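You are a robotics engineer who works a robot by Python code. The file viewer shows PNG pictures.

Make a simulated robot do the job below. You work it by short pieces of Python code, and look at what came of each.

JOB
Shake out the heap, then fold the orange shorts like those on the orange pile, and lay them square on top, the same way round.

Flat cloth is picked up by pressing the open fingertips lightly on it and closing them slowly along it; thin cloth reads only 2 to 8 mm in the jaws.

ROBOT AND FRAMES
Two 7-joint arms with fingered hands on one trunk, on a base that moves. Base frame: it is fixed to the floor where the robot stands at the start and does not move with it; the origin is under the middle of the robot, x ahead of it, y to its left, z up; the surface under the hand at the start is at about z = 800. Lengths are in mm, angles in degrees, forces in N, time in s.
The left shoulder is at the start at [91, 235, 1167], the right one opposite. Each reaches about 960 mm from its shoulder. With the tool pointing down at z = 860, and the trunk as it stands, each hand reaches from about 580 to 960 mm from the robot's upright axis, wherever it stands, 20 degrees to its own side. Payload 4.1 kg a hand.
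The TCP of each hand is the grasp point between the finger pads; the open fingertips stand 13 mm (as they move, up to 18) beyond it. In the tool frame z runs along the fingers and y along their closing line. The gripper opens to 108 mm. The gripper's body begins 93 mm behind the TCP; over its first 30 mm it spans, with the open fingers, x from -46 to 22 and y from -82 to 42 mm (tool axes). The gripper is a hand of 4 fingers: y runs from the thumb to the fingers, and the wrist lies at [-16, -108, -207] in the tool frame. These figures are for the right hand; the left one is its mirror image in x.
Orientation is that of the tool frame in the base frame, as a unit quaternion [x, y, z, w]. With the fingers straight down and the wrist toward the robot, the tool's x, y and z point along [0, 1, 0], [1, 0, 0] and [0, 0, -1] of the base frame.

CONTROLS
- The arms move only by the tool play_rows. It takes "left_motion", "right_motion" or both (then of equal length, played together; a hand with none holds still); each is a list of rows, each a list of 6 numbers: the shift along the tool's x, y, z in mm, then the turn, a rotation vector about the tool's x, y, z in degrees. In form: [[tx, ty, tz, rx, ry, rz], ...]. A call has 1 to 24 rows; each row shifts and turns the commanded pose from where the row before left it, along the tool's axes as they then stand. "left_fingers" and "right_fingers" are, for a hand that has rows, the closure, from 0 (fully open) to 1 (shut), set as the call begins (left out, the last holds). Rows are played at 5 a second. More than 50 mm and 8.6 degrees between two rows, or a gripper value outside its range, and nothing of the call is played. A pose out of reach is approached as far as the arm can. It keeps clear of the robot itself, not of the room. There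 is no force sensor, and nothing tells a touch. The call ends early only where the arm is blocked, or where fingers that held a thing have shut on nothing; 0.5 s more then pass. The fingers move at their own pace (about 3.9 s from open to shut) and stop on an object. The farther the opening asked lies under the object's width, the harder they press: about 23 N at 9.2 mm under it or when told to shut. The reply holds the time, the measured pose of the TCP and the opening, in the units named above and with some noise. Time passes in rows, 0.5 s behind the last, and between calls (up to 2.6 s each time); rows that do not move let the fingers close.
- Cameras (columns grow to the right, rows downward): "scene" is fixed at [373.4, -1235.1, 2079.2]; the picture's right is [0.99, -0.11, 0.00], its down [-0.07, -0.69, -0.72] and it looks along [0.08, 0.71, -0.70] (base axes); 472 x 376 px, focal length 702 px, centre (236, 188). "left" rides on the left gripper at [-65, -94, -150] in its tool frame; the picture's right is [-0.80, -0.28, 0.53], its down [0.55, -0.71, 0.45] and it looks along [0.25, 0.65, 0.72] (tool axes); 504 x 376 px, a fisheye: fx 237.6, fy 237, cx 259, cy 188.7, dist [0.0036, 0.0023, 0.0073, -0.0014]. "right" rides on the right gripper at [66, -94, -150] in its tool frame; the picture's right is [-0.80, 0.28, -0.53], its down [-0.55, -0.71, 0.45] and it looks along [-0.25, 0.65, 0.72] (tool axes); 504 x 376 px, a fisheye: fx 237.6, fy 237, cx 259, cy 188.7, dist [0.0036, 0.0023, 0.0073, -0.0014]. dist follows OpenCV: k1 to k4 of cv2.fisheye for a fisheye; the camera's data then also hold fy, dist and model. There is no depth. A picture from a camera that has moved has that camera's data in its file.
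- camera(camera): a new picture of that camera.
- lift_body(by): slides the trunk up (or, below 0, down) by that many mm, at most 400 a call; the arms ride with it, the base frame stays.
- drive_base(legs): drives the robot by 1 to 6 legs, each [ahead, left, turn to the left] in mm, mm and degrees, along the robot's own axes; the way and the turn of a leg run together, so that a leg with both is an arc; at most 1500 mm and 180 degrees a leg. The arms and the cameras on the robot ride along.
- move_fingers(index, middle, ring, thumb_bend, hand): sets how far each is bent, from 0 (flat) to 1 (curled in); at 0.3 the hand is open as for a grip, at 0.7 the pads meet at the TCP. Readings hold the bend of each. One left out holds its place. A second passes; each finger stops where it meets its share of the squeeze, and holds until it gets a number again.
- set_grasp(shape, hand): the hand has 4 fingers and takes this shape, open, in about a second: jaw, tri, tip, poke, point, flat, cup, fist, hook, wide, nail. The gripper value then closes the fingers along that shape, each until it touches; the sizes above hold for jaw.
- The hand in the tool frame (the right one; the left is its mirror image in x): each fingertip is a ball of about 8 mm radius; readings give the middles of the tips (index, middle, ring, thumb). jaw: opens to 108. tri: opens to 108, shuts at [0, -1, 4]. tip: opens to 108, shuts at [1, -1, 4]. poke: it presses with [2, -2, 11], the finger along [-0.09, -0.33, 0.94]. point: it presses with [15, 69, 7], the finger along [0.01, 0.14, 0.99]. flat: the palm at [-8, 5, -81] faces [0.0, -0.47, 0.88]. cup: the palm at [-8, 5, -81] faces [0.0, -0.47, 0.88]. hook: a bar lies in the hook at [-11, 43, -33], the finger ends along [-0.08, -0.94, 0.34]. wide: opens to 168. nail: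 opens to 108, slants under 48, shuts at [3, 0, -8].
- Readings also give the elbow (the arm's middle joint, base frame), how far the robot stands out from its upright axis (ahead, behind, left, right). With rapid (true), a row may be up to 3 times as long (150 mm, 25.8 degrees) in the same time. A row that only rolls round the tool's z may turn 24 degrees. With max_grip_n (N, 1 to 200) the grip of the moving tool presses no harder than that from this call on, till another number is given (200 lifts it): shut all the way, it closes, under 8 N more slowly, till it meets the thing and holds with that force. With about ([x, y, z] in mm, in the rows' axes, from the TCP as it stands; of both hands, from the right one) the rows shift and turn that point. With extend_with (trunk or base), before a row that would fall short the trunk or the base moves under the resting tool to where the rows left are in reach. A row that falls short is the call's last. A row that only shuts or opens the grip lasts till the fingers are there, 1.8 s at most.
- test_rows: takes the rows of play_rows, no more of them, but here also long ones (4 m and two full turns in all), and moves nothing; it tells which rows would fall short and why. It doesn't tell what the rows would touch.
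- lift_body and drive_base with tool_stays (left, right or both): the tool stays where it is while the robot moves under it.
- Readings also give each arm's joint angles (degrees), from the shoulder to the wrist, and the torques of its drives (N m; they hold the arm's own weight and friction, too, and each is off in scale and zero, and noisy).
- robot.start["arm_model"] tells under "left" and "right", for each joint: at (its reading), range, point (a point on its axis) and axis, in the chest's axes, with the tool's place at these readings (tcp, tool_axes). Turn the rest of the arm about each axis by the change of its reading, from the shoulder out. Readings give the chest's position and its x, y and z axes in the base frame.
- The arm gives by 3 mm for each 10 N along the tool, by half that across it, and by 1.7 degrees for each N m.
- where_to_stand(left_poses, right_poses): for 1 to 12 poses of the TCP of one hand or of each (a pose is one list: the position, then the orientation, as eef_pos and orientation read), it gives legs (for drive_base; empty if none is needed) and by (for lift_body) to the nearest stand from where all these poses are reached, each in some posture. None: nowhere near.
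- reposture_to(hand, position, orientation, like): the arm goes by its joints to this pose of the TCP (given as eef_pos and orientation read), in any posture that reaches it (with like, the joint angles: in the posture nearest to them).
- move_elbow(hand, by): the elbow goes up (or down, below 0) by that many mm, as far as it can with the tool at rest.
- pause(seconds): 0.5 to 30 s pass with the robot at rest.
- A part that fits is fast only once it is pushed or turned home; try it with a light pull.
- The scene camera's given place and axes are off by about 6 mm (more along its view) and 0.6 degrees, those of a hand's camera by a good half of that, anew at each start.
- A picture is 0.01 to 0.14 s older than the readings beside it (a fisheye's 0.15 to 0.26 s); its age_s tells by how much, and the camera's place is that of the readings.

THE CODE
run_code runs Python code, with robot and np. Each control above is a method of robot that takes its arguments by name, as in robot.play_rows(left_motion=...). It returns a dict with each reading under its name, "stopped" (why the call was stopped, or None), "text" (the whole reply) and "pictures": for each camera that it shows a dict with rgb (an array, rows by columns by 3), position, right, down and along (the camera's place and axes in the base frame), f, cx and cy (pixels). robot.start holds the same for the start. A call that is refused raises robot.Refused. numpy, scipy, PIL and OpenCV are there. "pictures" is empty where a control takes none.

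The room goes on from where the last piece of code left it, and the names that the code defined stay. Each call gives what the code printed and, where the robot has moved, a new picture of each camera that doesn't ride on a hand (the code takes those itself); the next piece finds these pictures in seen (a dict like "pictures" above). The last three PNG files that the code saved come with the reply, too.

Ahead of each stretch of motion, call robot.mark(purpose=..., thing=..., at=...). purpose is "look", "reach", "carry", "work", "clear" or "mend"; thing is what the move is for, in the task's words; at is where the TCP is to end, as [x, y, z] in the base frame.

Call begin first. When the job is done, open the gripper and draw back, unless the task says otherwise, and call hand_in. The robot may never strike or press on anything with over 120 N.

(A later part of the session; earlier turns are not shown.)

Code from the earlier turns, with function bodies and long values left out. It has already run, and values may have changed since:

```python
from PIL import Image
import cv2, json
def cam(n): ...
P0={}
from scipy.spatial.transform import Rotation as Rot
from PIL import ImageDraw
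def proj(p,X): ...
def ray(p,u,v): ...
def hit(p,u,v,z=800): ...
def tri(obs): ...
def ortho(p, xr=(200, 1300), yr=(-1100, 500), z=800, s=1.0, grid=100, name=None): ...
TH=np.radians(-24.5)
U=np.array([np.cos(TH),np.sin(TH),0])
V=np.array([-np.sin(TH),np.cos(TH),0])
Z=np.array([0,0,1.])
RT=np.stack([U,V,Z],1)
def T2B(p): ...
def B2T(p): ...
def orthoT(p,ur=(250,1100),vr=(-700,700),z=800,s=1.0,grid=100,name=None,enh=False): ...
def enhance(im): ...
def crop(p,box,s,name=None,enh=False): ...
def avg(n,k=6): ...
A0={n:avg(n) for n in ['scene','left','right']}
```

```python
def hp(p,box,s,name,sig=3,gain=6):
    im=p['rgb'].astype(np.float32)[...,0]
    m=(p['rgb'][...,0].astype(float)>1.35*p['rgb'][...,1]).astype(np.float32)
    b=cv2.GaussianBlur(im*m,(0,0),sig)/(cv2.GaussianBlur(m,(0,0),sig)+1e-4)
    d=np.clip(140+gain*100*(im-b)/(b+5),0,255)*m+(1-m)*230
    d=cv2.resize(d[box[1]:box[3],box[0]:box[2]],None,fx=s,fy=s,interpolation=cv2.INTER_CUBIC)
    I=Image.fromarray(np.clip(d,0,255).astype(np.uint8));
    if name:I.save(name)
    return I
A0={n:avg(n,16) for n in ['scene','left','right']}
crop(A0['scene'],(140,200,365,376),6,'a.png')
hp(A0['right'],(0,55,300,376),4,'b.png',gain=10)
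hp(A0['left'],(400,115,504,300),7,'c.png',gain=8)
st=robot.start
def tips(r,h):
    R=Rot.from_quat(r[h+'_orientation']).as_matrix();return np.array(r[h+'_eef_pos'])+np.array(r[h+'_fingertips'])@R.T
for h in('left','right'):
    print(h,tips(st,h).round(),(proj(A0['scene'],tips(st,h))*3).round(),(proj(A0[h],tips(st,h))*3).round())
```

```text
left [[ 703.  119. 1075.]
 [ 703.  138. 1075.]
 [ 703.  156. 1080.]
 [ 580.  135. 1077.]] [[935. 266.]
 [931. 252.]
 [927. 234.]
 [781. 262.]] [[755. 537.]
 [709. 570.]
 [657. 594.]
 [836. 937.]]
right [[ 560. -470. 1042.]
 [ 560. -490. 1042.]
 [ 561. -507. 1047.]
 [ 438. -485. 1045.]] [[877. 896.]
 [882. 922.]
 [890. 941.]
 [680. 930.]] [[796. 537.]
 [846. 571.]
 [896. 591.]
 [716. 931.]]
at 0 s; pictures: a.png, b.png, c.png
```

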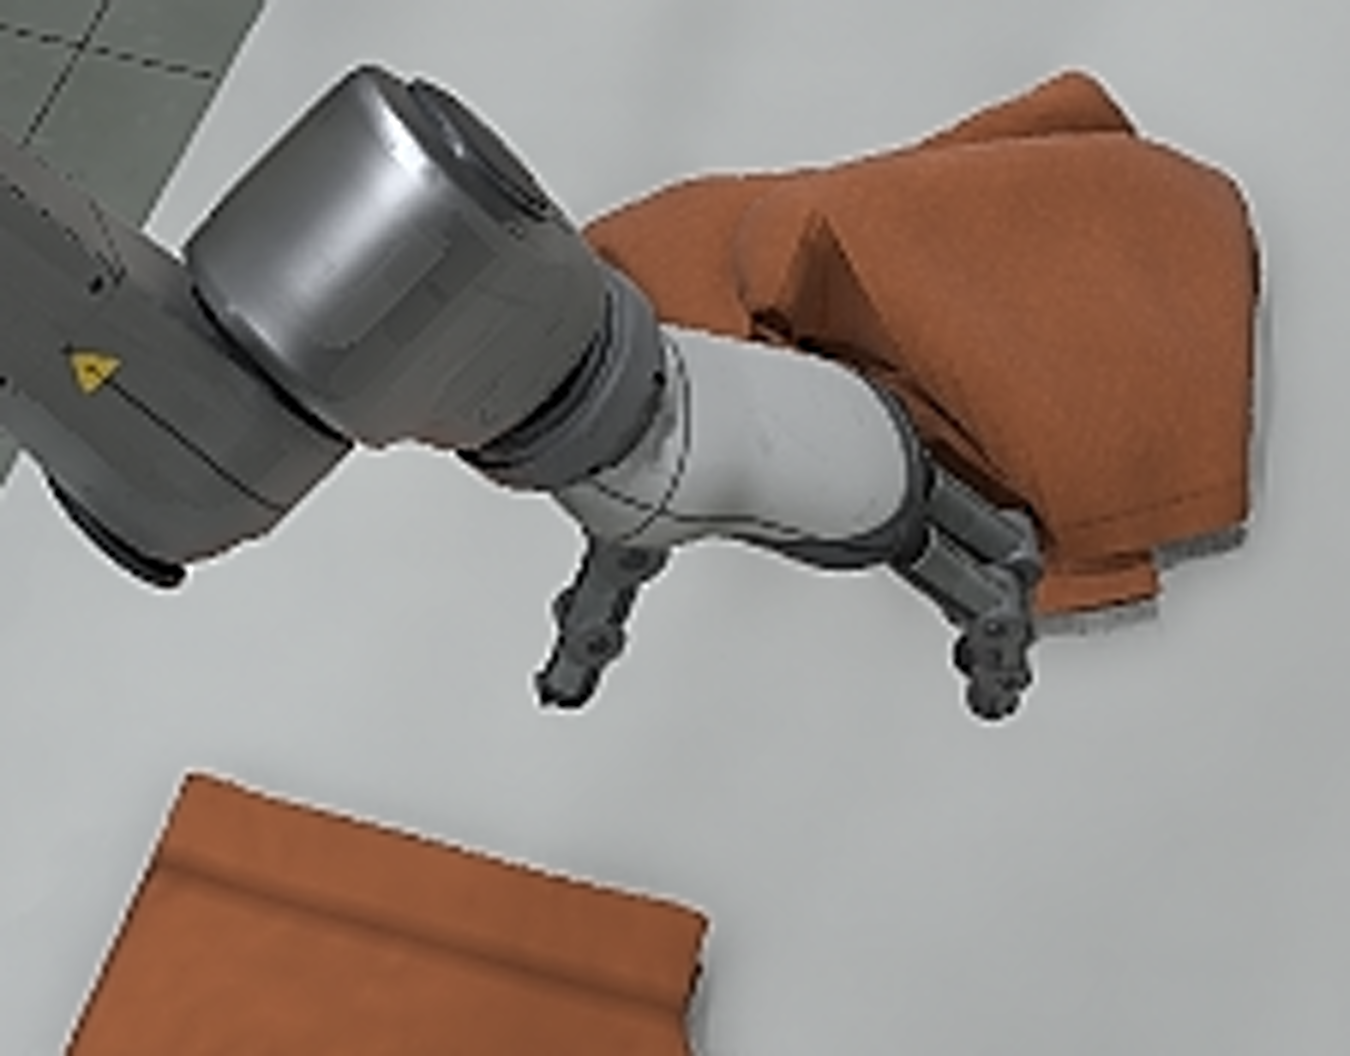

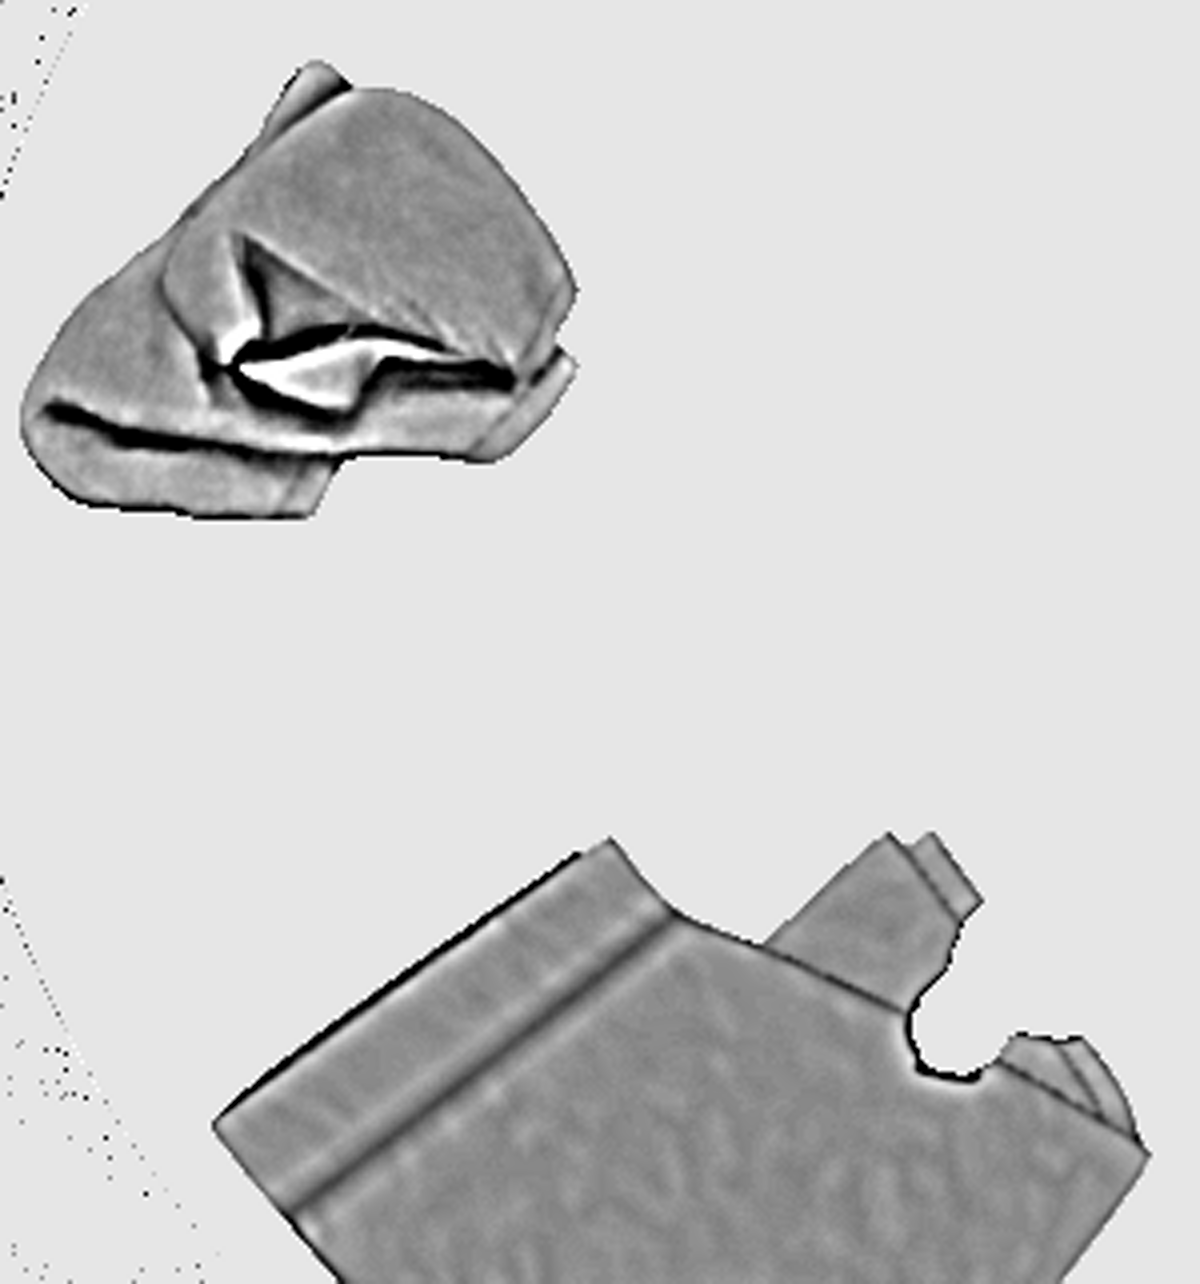

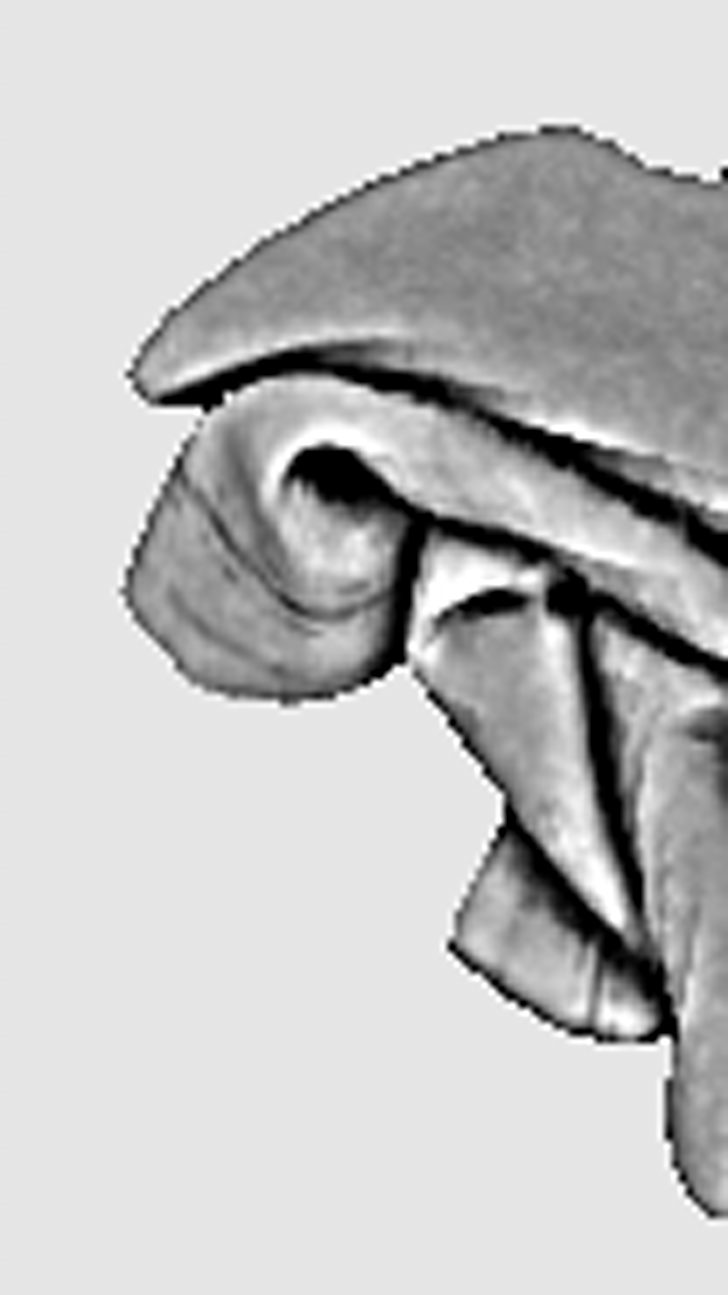

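```python
AM=robot.start['arm_model']
def rotm(a,t):
    K=np.array([[0,-a[2],a[1]],[a[2],0,-a[0]],[-a[1],a[0],0]]);return np.eye(3)+np.sin(t)*K+(1-np.cos(t))*K@K
MD={h:dict(at=np.array(AM[h]['at']),rg=np.array(AM[h]['range']),pt=np.array(AM[h]['point']),ax=np.array([a/np.linalg.norm(a) for a in np.array(AM[h]['axis'])]),tcp=np.array(AM[h]['tcp']),R=Rot.from_matrix(np.array(AM[h]['tool_axes']).T).as_matrix()) for h in AM}
def fk(h,q):
    m=MD[h];R=np.eye(3);t=np.zeros(3);pts=[];axs=[]
    for i in range(7):
        pts.append(R@m['pt'][i]+t);axs.append(R@m['ax'][i])
        Ri=rotm(m['ax'][i],np.radians(q[i]-m['at'][i]));t=t+R@(m['pt'][i]-Ri@m['pt'][i]);R=R@Ri
    return R@m['tcp']+t,R@m['R'],np.array(pts),np.array(axs)
def ik(h,p,R,q0,n=80,marg=3):
    q=np.array(q0,float);rg=MD[h]['rg'];mid=rg.mean(1);half=(rg[:,1]-rg[:,0])/2
    for it in range(n):
        t,Rc,pts,axs=fk(h,q)
        e=np.r_[p-t,200*Rot.from_matrix(R@Rc.T).as_rotvec()]
        J=np.vstack([np.cross(axs,t-pts).T,200*axs.T])
        x=(q-mid)/half;w=1/(1+30*x**8)
        Ji=(w[:,None]*J.T)@np.linalg.inv(J@(w[:,None]*J.T)+30*np.eye(6))
        dq=Ji@e+(np.eye(7)-Ji@J)@(-0.15*x**5)*(it<n-15)
        dq=np.degrees(dq);dq*=min(1,15/np.abs(dq).max().clip(1e-9))
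        q=np.clip(q+dq,rg[:,0]+marg,rg[:,1]-marg)
        if it>10 and np.abs(dq).max()<0.02:break
    t,Rc,pts,axs=fk(h,q)
    return q,np.linalg.norm(p-t)+3*np.degrees(Rot.from_matrix(R@Rc.T).magnitude()),pts
RD=np.array([[0,1,0],[1,0,0],[0,0,-1.]]).T
def Rz(a):return rotm(Z,np.radians(a))
def ori(yaw=0,pitch=0,roll=0):
    # yaw about z; pitch>0 tips the fingers forward (toward finger side); roll>0 tips the fingers to the left
    return Rz(yaw)@rotm(np.array([0,1.,0]),-np.radians(pitch))@rotm(np.array([1.,0,0]),np.radians(roll))@RD
for dz in (0,200):
  for yaw in (0,-45,-90,45):
    print('dz',dz,'yaw',yaw,' left hand; rows x, cols y=500..-300')
    for x in range(950,300,-100):
        s=''
        for y in range(500,-301,-100):
            q,e,pts=ik('left',np.array([x-4,y,812-1152-dz]),ori(yaw),MD['left']['at'])
            s+=' ok' if e<3 else '  .'
        print(x,s)
```

```text
dz 0 yaw 0  left hand; rows x, cols y=500..-300
950   .  .  .  .  .  .  .  .  .
850  ok ok ok ok ok ok  .  .  .
750  ok ok ok ok ok ok ok ok  .
650  ok ok ok ok ok ok ok ok ok
550  ok ok ok ok ok ok ok ok ok
450  ok ok  . ok  . ok ok ok ok
350  ok  .  .  .  .  . ok ok ok
dz 0 yaw -45  left hand; rows x, cols y=500..-300
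950   .  .  .  .  .  .  .  .  .
850   .  . ok ok ok ok  .  .  .
750  ok ok ok ok ok ok ok ok  .
650  ok ok ok ok ok ok ok ok ok
550  ok ok ok ok ok ok ok ok ok
450  ok ok ok  . ok ok ok ok ok
350  ok ok  .  .  .  . ok ok ok
dz 0 yaw -90  left hand; rows x, cols y=500..-300
950   .  .  .  .  .  .  .  .  .
850   .  .  .  .  .  .  .  .  .
750   .  . ok ok ok ok ok  .  .
650  ok ok ok ok ok ok ok ok ok
550  ok ok ok ok ok ok ok ok ok
450  ok ok ok ok ok ok ok ok ok
350  ok ok ok  .  .  . ok ok ok
dz 0 yaw 45  left hand; rows x, cols y=500..-300
950   .  .  .  .  .  .  .  .  .
850  ok ok ok ok ok  .  .  .  .
750  ok ok ok ok ok ok ok  .  .
650  ok ok ok ok ok ok ok ok  .
550  ok ok ok ok ok ok ok ok  .
450  ok ok  .  . ok  . ok ok  .
350   .  .  .  .  .  .  .  .  .
dz 200 yaw 0  left hand; rows x, cols y=500..-300
950   .  .  .  .  .  .  .  .  .
850   .  .  .  .  .  .  .  .  .
750  ok ok ok ok ok ok ok  .  .
650  ok ok ok ok ok ok ok ok  .
550  ok ok ok ok ok ok ok ok  .
450  ok ok ok ok ok ok ok ok  .
350  ok ok ok ok ok ok ok ok  .
dz 200 yaw -45  left hand; rows x, cols y=500..-300
950   .  .  .  .  .  .  .  .  .
850   .  .  .  .  .  .  .  .  .
750   .  . ok ok ok ok  .  .  .
650  ok ok ok ok ok ok ok ok  .
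550  ok ok ok ok ok ok ok ok ok
450  ok ok ok ok ok ok ok ok ok
350  ok ok ok ok ok ok ok ok ok
dz 200 yaw -90  left hand; rows x, cols y=500..-300
950   .  .  .  .  .  .  .  .  .
850   .  .  .  .  .  .  .  .  .
750   .  .  .  .  .  .  .  .  .
650   . ok ok ok ok ok ok  .  .
550  ok ok ok ok ok ok ok ok ok
450  ok ok ok ok ok ok ok ok ok
350  ok ok ok ok ok ok ok ok ok
dz 200 yaw 45  left hand; rows x, cols y=500..-300
950   .  .  .  .  .  .  .  .  .
850   .  .  .  .  .  .  .  .  .
750  ok ok ok ok ok  .  .  .  .
650  ok ok ok ok ok ok ok  .  .
550  ok ok ok ok ok ok ok  .  .
450  ok ok ok ok ok ok ok ok  .
350  ok ok ok ok  .  . ok ok  .
at 0 s; pictures: none, as the robot has not moved
```

```python
print('base corner',hit(A0['scene'],112-8,282,250).round(),hit(A0['scene'],130-8,295,250).round())
S=dict(robot.start)
def upd(r):
    global S
    S={**S,**{k:v for k,v in r.items() if k not in('pictures',)}}
    return r
def leg_to(u,v,hd):
    x,y,h=S['robot x, y, heading'];t=T2B([u,v,0])[:2]-[x,y]
    th=np.radians(hd+np.degrees(TH)-h);d=Rz(-h)[:2,:2]@t
    if abs(th)>1e-3:
        M=np.array([[np.sin(th),-(1-np.cos(th))],[1-np.cos(th),np.sin(th)]])/th;d=np.linalg.solve(M,d)
    return [float(d[0]),float(d[1]),float(np.degrees(th))]
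def pose(h):
    return B2T(S[h+'_eef_pos']),RT.T@Rot.from_quat(S[h+'_orientation']).as_matrix()
def stat():
    x,y,hd=S['robot x, y, heading']
    print('t',S['t'],'stopped',S['stopped'],'base',B2T([x,y,0])[:2].round(),round(hd-np.degrees(TH),1),'chest z',S['chest position'][2])
    for h in('left','right'):
        p,R=pose(h);print(h,p.round(1),'z',R[:,2].round(2),'y',R[:,1].round(2),'w',S[h+'_gripper_width'],'q',S[h+'_joint angles'],'elb',B2T(S[h+'_elbow']).round())
L=leg_to(-20,150,0);print(L)
robot.mark(purpose='reach',thing='the heap (orange shorts)',at=T2B([621,278,1079]).tolist())
r=upd(robot.drive_base(legs=[L]));stat()
A1={n:avg(n,8) for n in ['scene','left','right']}
crop(A1['left'],(0,0,504,376),3,'a.png');crop(A1['right'],(0,0,504,376),3,'b.png');crop(A1['scene'],(0,0,472,376),3,'c.png')
```

```text
base corner [ 97. 248. 250.] [156. 188. 250.]
[14.333803715808664, 155.63762555336808, -24.4]
t 2.1 stopped None base [-21. 154.] 0.3 chest z 1152.0
left [ 621.2  286.7 1079.5] z [-0.  0. -1.] y [ 1.    0.01 -0.  ] w 107.7 q [72.4, 49.4, -47.5, 120.4, 57.3, -101.5, 74.4] elb [ 395.  591. 1143.]
right [ 482.2 -321.2 1047. ] z [-0.  0. -1.] y [ 1.  0. -0.] w 108.0 q [-5.3, 146.7, -33.1, 124.1, 23.1, 5.4, 110.4] elb [  99. -311. 1460.]
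at 2 s; pictures: scene, a.png, b.png, c.png
```

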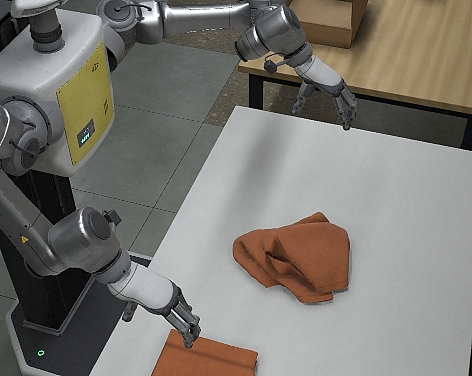

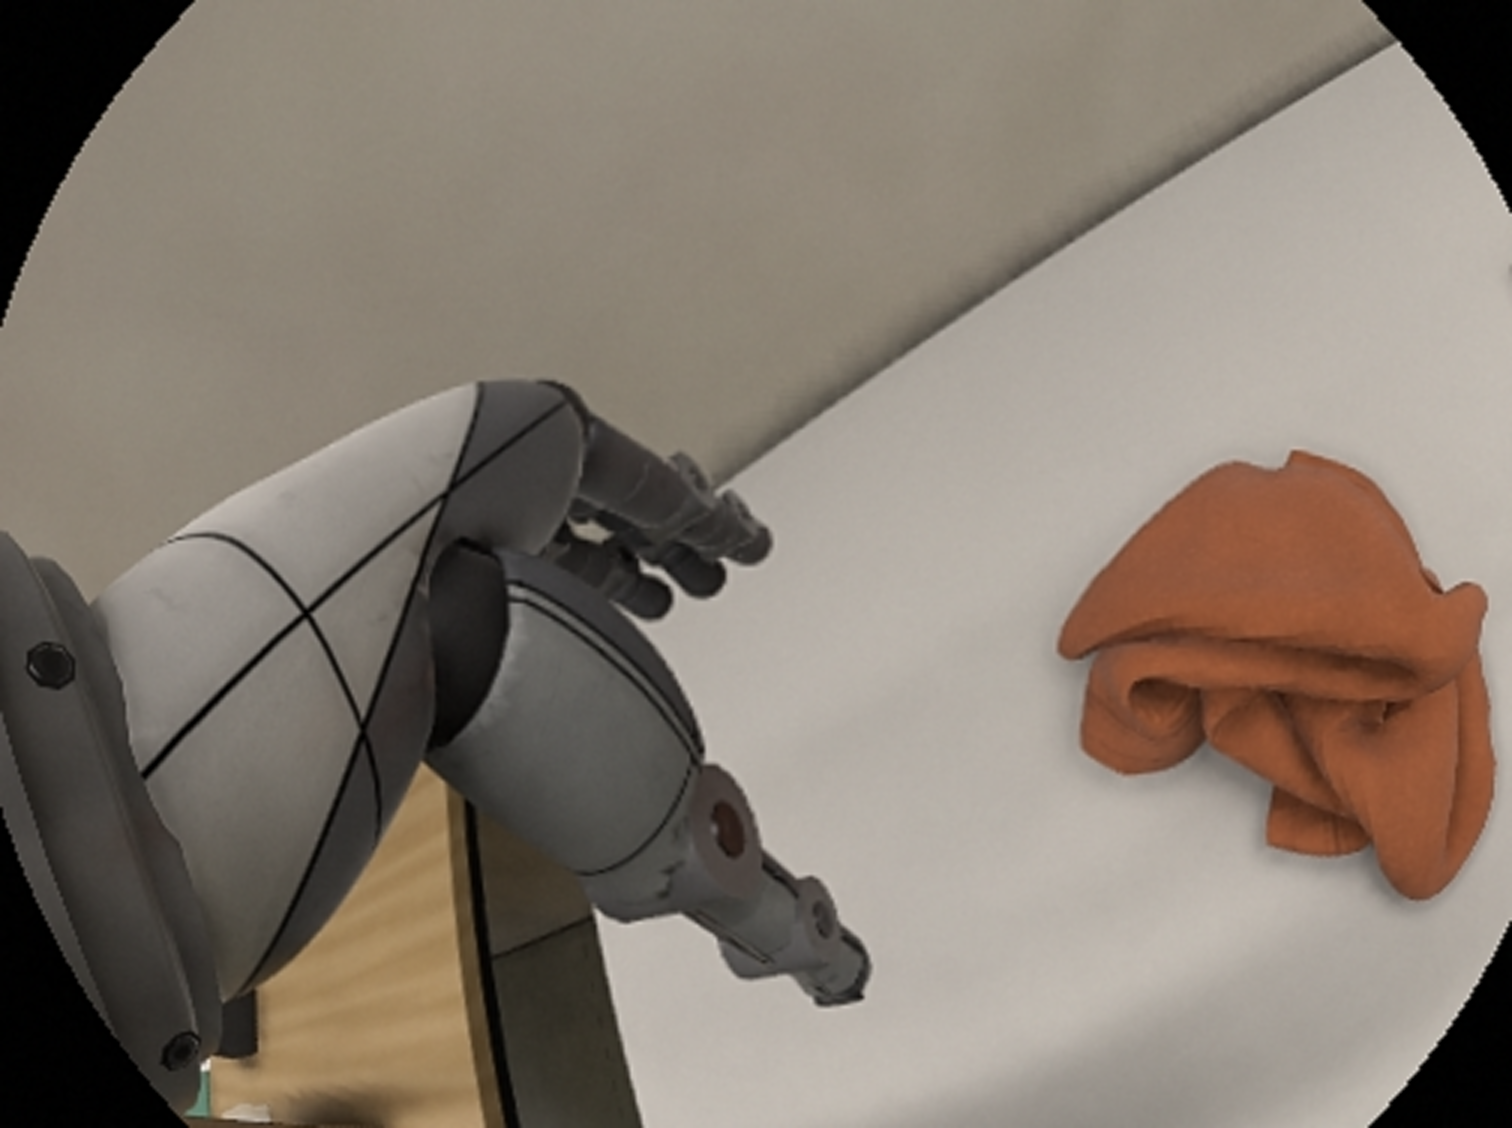

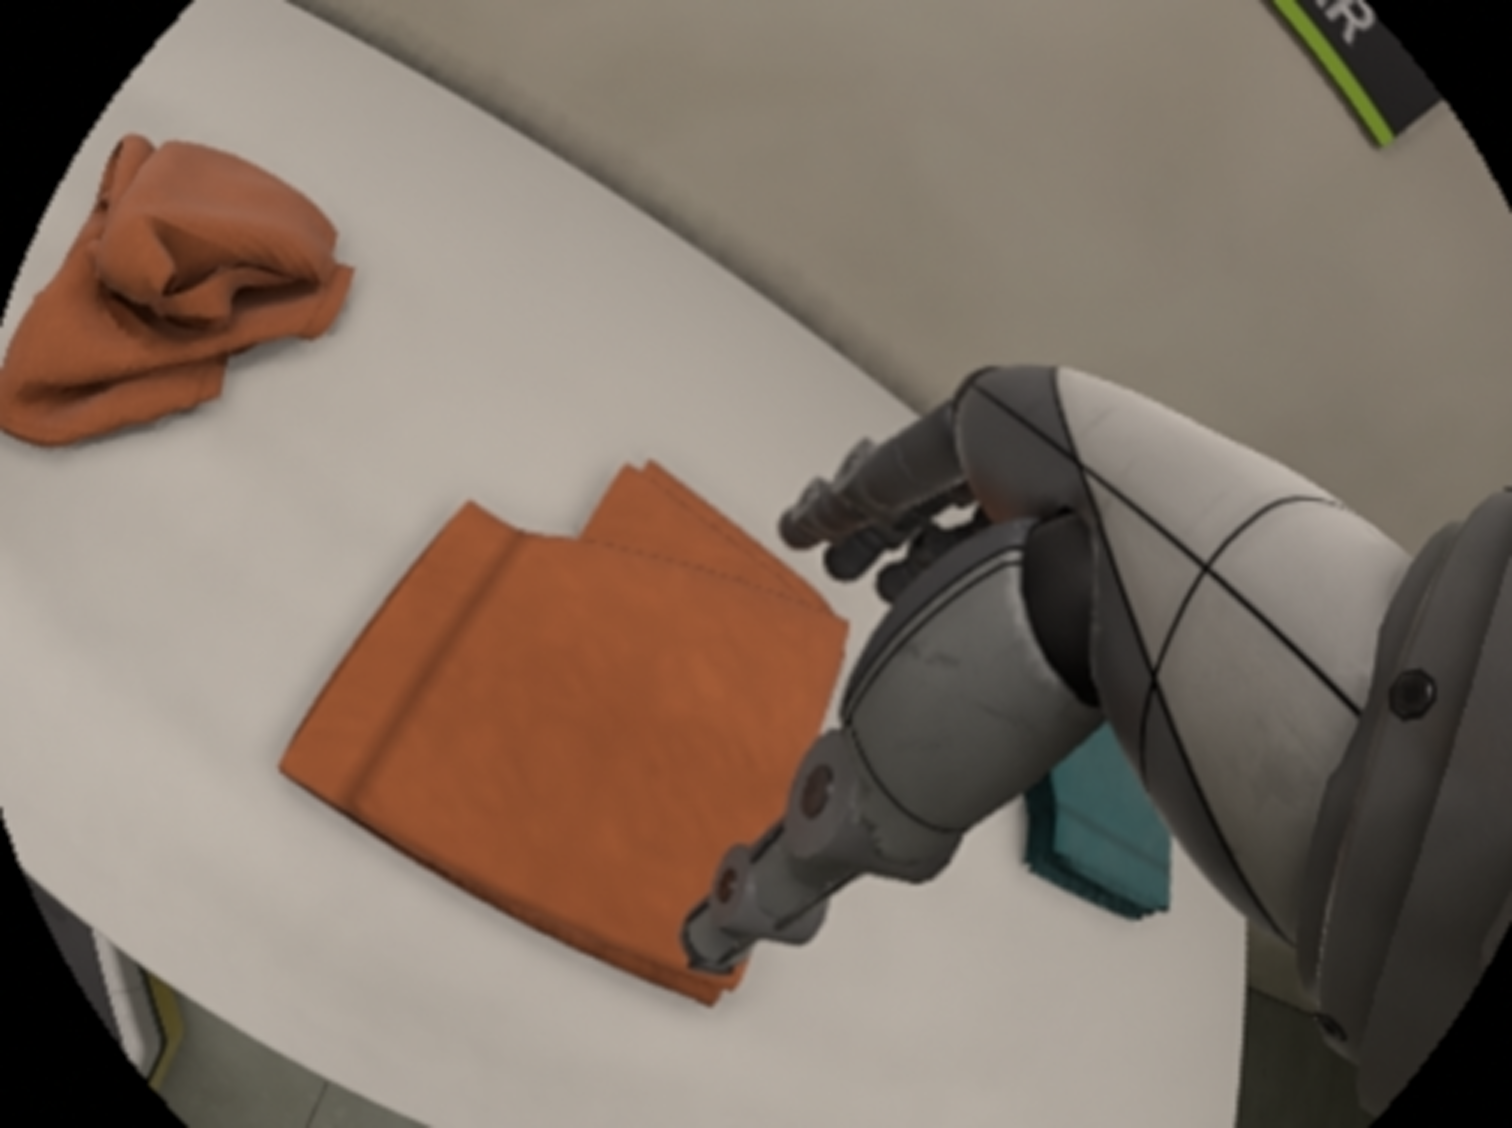

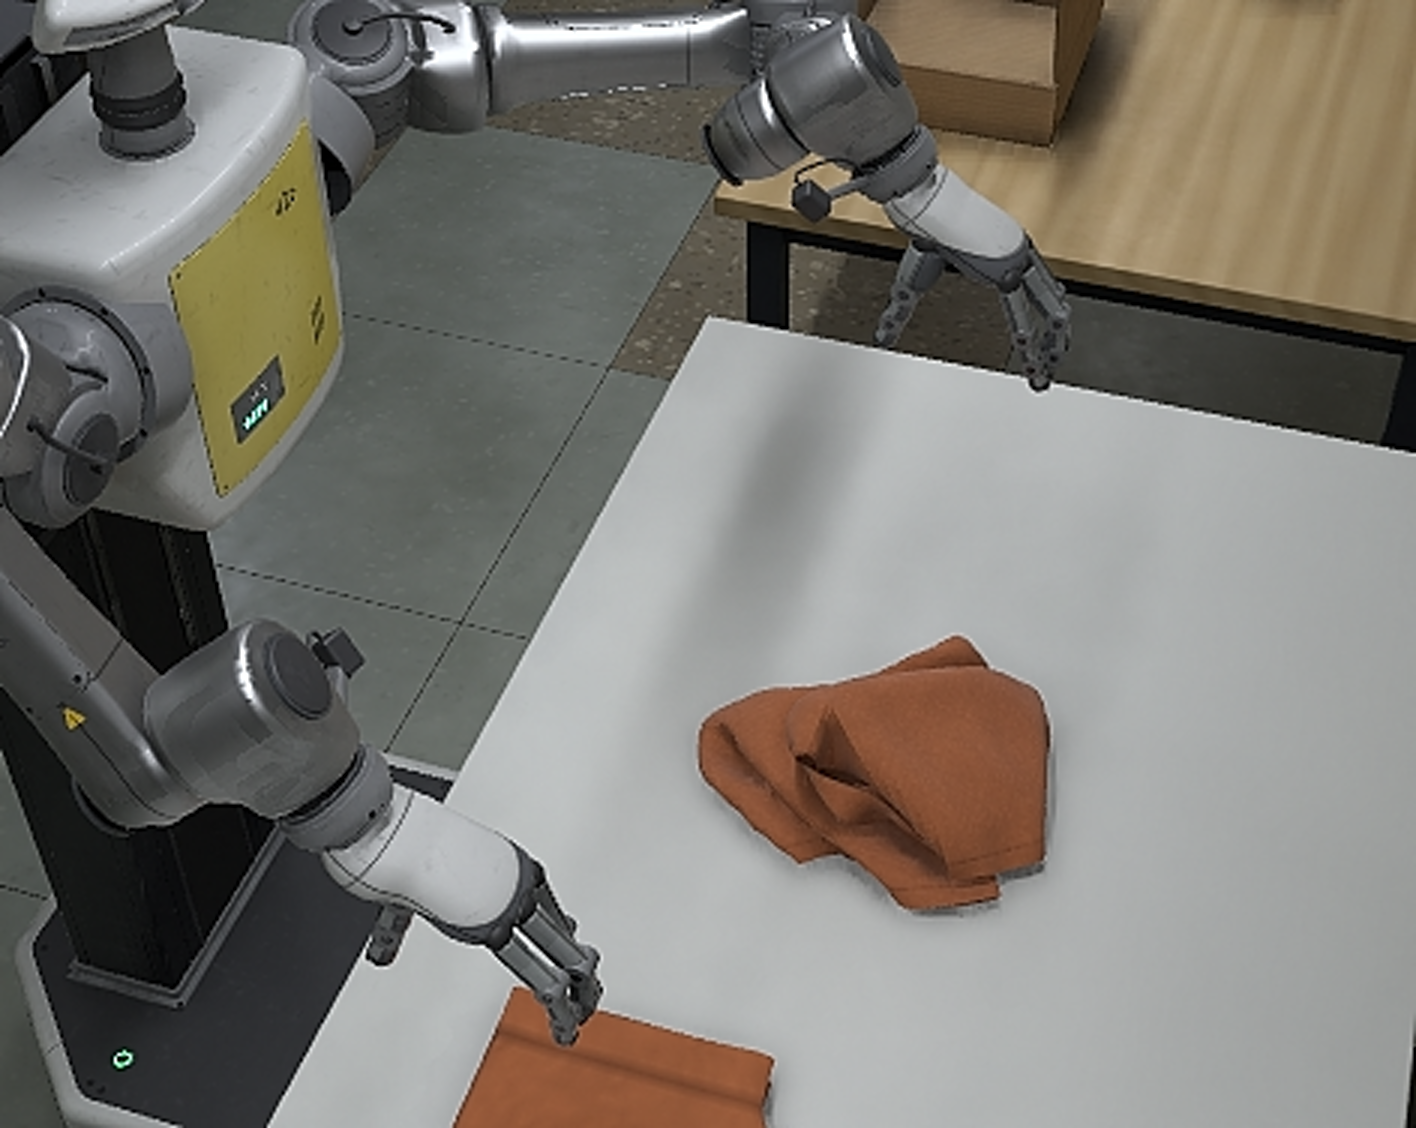

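```python
orthoT(A1['right'],ur=(380,820),vr=(-560,-120),z=815,s=2.5,grid=50,name='a.png',enh=True)
hp(A1['right'],(80,140,300,345),5,'b.png',gain=8)
crop(A1['left'],(340,140,504,310),7,'c.png',True)
for nm,a,b in [('waist near',(216/4,55+1124/4),(279/3,768/3)),('waist far',(611/4,55+838/4),(470/3,501/3)),('hem1',(887/4,55+832/4),(630/3,463/3)),('hem2',(933/4,55+832/4),(651/3,460/3)),('fold far',(1150/4,55+1154/4),(849/3,623/3))]:
    X,e=tri([(A0['right'],a[0]-.5,a[1]-.5),(A1['right'],b[0]-.5,b[1]-.5)]);print(nm,B2T(X).round(),np.round(e,1))
```

```text
waist near [ 431. -187.  826.] [1.3 1.3]
waist far [ 619. -186.  835.] [0.5 0.5]
hem1 [ 714. -252.  838.] [1. 1.]
hem2 [ 733. -264.  833.] [0.6 0.6]
fold far [ 705. -443.  839.] [0.8 0.8]
at 2 s; pictures: a.png, b.png, c.png
```

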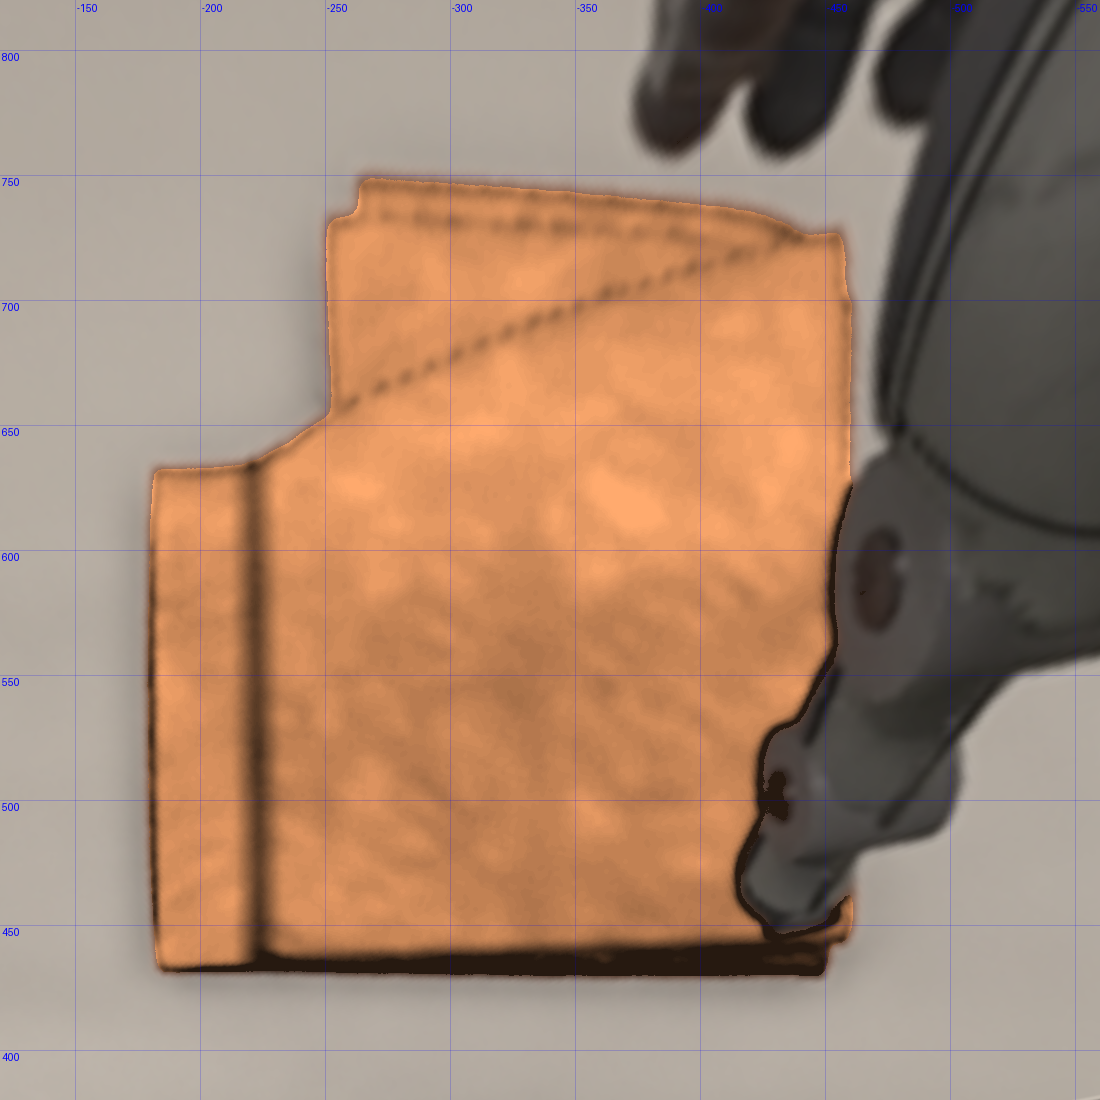

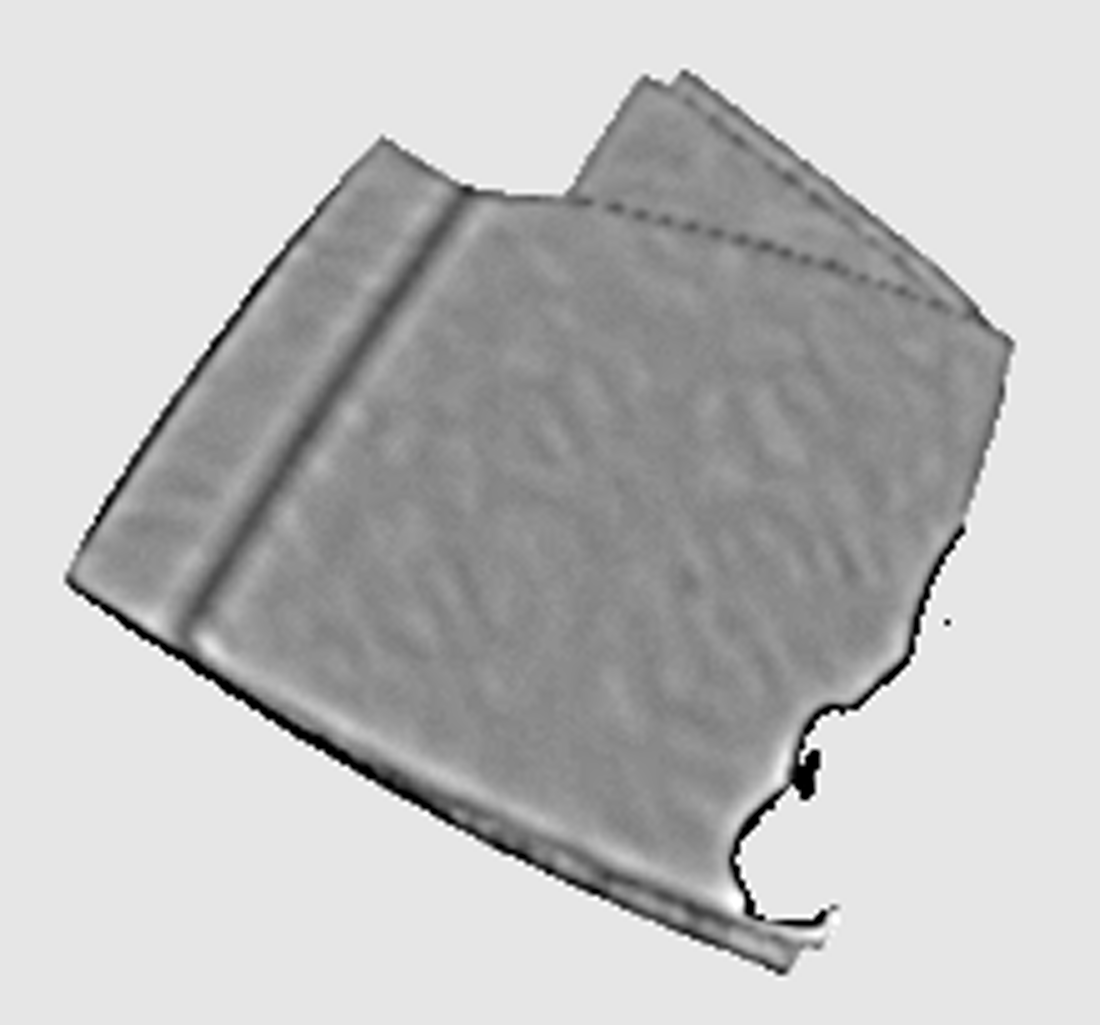

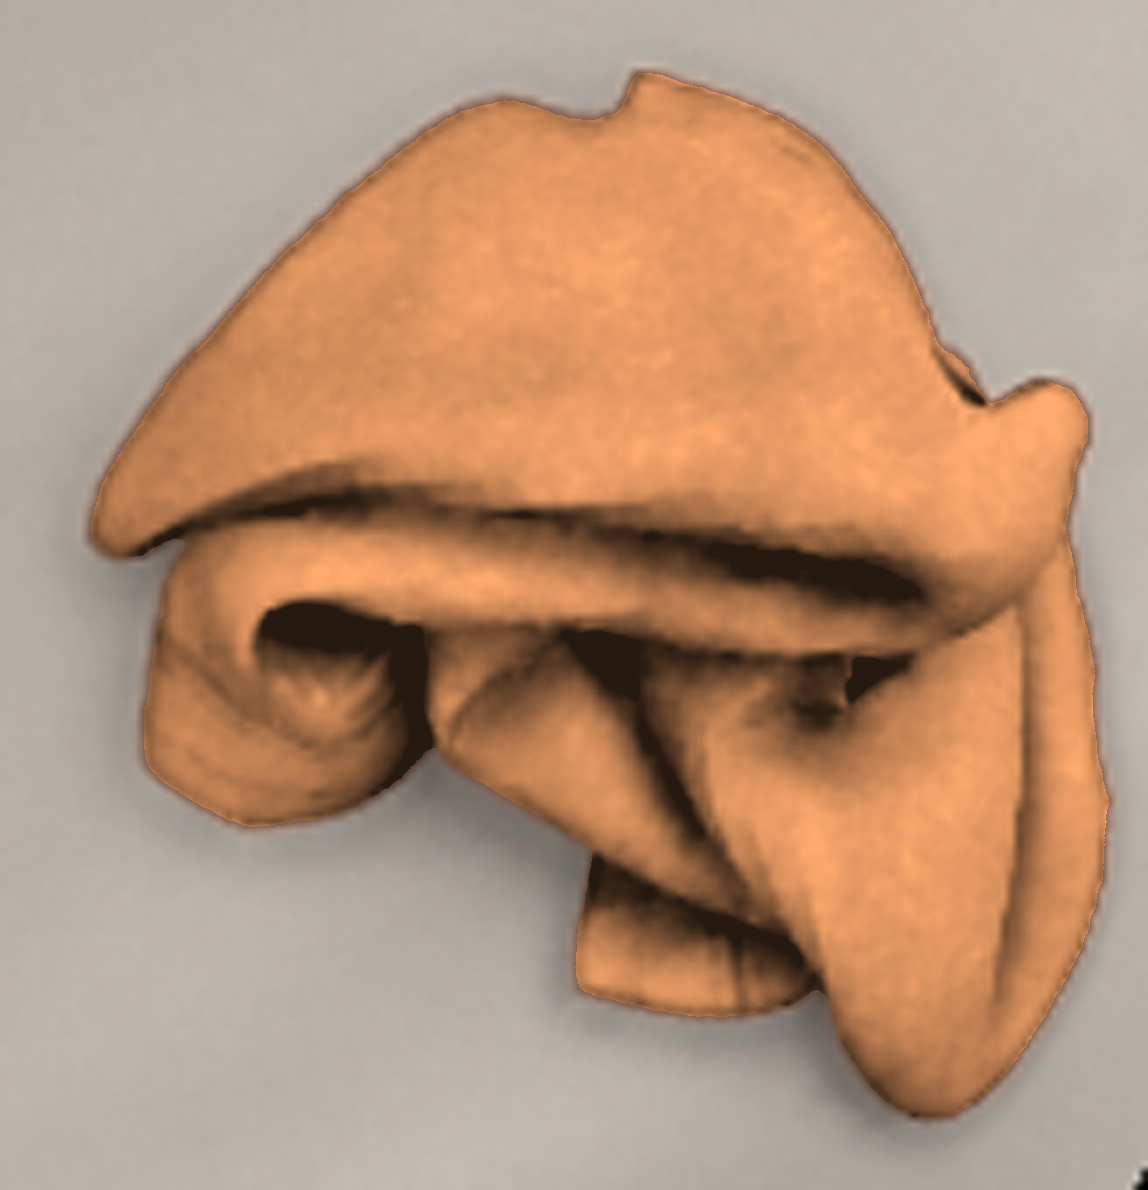

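```python
for nm,a,b in [('A',(465,250),(422.9,281.4)),('B',(417.9,200),(361,248.6)),('hole',(400+330/7,115+470/7),(340+310/7,140+625/7)),('tip',(400+130/7,115+378/7),(340+95/7,140+535/7))]:
    X,e=tri([(A0['left'],a[0]-.5,a[1]-.5),(A1['left'],b[0]-.5,b[1]-.5)]);print(nm,B2T(X).round(),np.round(e,1), B2T(hit(A1['left'],*b,805)).round())
from scipy.spatial.transform import Slerp, RotationSpline
from scipy.interpolate import PchipInterpolator
def path(h,wps,start=None,M=400):
    # wps: list of (pos,R) in table frame; smooth curve through them, dense samples
    p0,R0=start or pose(h)
    P=np.array([p0]+[np.array(w[0],float) for w in wps]);Rs=Rot.from_matrix([R0]+[w[1] for w in wps])
    return P,Rs
def plan(wl=None,wr=None,vmax=42,wmax=7.5,n=None,ease=True,starts=None):
    W={h:w for h,w in(('left',wl),('right',wr)) if w}
    D={h:path(h,W[h],(starts or {}).get(h)) for h in W}
    K={len(D[h][0]) for h in D};assert len(K)==1
    seg=np.max([np.maximum(np.linalg.norm(np.diff(P,axis=0),axis=1)/vmax,np.degrees((Rs[:-1].inv()*Rs[1:]).magnitude())/wmax) for P,Rs in D.values()],0)+1e-3
    T=np.r_[0,np.cumsum(seg)]
    N=n or int(np.ceil(T[-1]+(1 if ease else 0)))
    while True:
        w=np.ones(N)
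        if ease and N>2: w[0]=w[-1]=0.5
        s=np.r_[0,np.cumsum(w)]/w.sum()*T[-1];s[-1]=T[-1]
        out={}
        for h,(P,Rs) in D.items():
            out[h]=(PchipInterpolator(T,P)(s) if len(T)>2 else P[0]+np.outer(s/T[-1],P[1]-P[0]),Slerp(T,Rs)(s))
        if n or all(np.linalg.norm(np.diff(P,axis=0),axis=1).max()<min(49,vmax*1.2) and np.degrees((R[:-1].inv()*R[1:]).magnitude()).max()<8.4 for P,R in out.values()):break
        N+=1
    return out
def rows_of(P,R):
    return [np.r_[R[i].inv().apply(P[i+1]-P[i]),np.degrees((R[i].inv()*R[i+1]).as_rotvec())].round(3).tolist() for i in range(len(P)-1)]
def test(pl):
    rows={h+'_motion':rows_of(*pl[h])[:24] for h in pl}
    print(len(next(iter(pl.values()))[0])-1,'rows:',robot.test_rows(**rows)['text'][:700])
def play(pl,lf=None,rf=None,quiet=False,**kw):
    rows={h:rows_of(*pl[h]) for h in pl};N=len(next(iter(rows.values())))
    for i in range(0,N,24):
        a={h+'_motion':rows[h][i:i+24] for h in rows}
        if lf is not None:a['left_fingers']=lf
        if rf is not None:a['right_fingers']=rf
        r=upd(robot.play_rows(**a,**kw))
        if r['stopped']:print('STOP',r['text'][:600]);break
    if not quiet:stat()
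    return r
def mark(pu,th,p):robot.mark(purpose=pu,thing=th,at=T2B(p).round().tolist())
pl=plan(wl=[([615,265,935],ori(-65))]);test(pl)
mark('reach','waistband of the orange shorts',[615,265,935])
play(pl)
A2={'left':avg('left',8)}
crop(A2['left'],(0,0,504,376),3,'a.png')
```

```text
A [543. 170. 837.] [1. 1.] [544. 167. 805.]
B [648. 231. 825.] [1.2 1.2] [654. 232. 805.]
hole [635. 187. 894.] [0.2 0.2] [661. 177. 805.]
tip [709. 213. 824.] [0.9 0.9] [717. 213. 805.]
10 rows: every row is in reach
left fingertips at the last pose, as now bent (base frame): [[660.0, -74.0, 932.0], [679.0, -75.0, 932.0], [697.0, -75.0, 936.0], [675.0, 48.0, 934.0]]
t 4.6 stopped None base [-21. 153.] 0.3 chest z 1152.0
left [614.7 264.1 935.2] z [ 0.  0. -1.] y [ 0.42 -0.91 -0.  ] w 107.7 q [58.2, 50.7, -47.5, 111.5, 78.6, -67.1, 0.5] elb [ 359.  622. 1069.]
right [ 482.1 -321.7 1046.8] z [-0.  0. -1.] y [ 1.  0. -0.] w 108.0 q [-5.3, 146.7, -33.1, 124.1, 23.1, 5.4, 110.4] elb [  99. -311. 1460.]
at 5 s; pictures: scene, a.png
```

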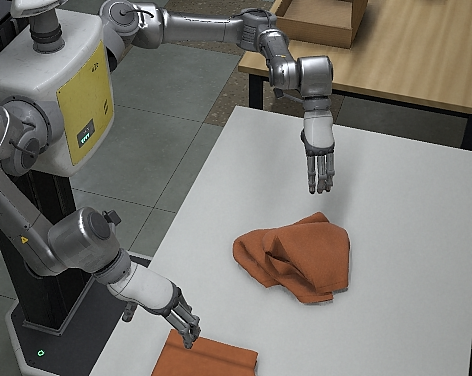

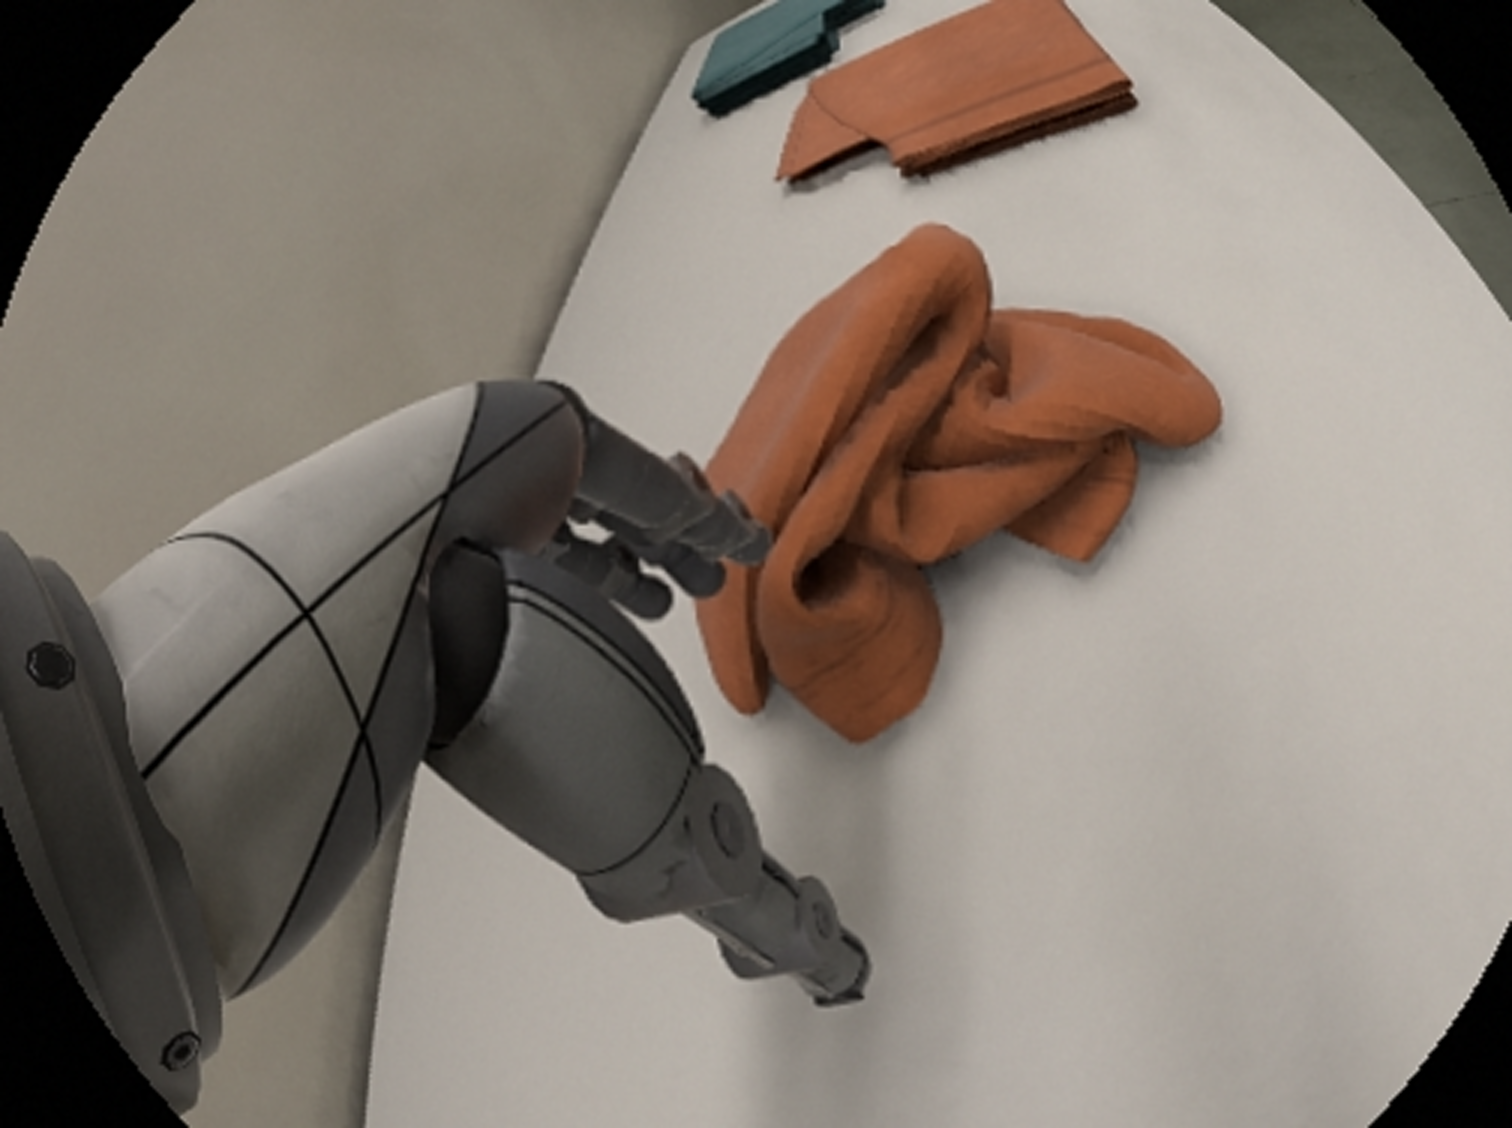

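```python
A2['left']=avg('left',20)
crop(A2['left'],(220,90,420,260),7,'a.png',True)
hp(A2['left'],(220,90,420,260),7,'b.png',gain=7)
crop(A2['left'],(220,0,390,75),8,'c.png')
for nm,a,b,c in [('A',(465,250),(422.9,281.4),(1088/3,563/3)),('B',(417.9,200),(361,248.6),(857/3,743/3)),('hole',(400+330/7,115+470/7),(340+310/7,140+625/7),(812/3,578/3)),('tip',(400+130/7,115+378/7),(340+95/7,140+535/7),(750/3,712/3))]:
    X,e=tri([(A0['left'],a[0]-.5,a[1]-.5),(A1['left'],b[0]-.5,b[1]-.5),(A2['left'],c[0]-.5,c[1]-.5)]);print(nm,B2T(X).round(),np.round(e,1))
for nm,a,b,c in [('waist near',(216/4,55+1124/4),(279/3,768/3),(1131/3,84/3)),('waist far',(611/4,55+838/4),(470/3,501/3),(893/3,163/3)),('hem1',(887/4,55+832/4),(630/3,463/3),(783/3,178/3))]:
    X,e=tri([(A0['right'],a[0]-.5,a[1]-.5),(A1['right'],b[0]-.5,b[1]-.5),(A2['left'],c[0]-.5,c[1]-.5)]);print(nm,B2T(X).round(),np.round(e,1))
```

```text
A [547. 165. 805.] [4.5 2.9 2.6]
B [658. 231. 803.] [4.5 2.1 4.8]
hole [644. 184. 874.] [3.1 3.2 4.1]
tip [718. 213. 808.] [3.  1.2 2.7]
waist near [ 431. -187.  827.] [2.  1.1 1.9]
waist far [ 620. -186.  833.] [0.8 0.7 0.2]
hem1 [ 722. -252.  829.] [4.4 0.6 4.6]
at 5 s; pictures: a.png, b.png, c.png
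```

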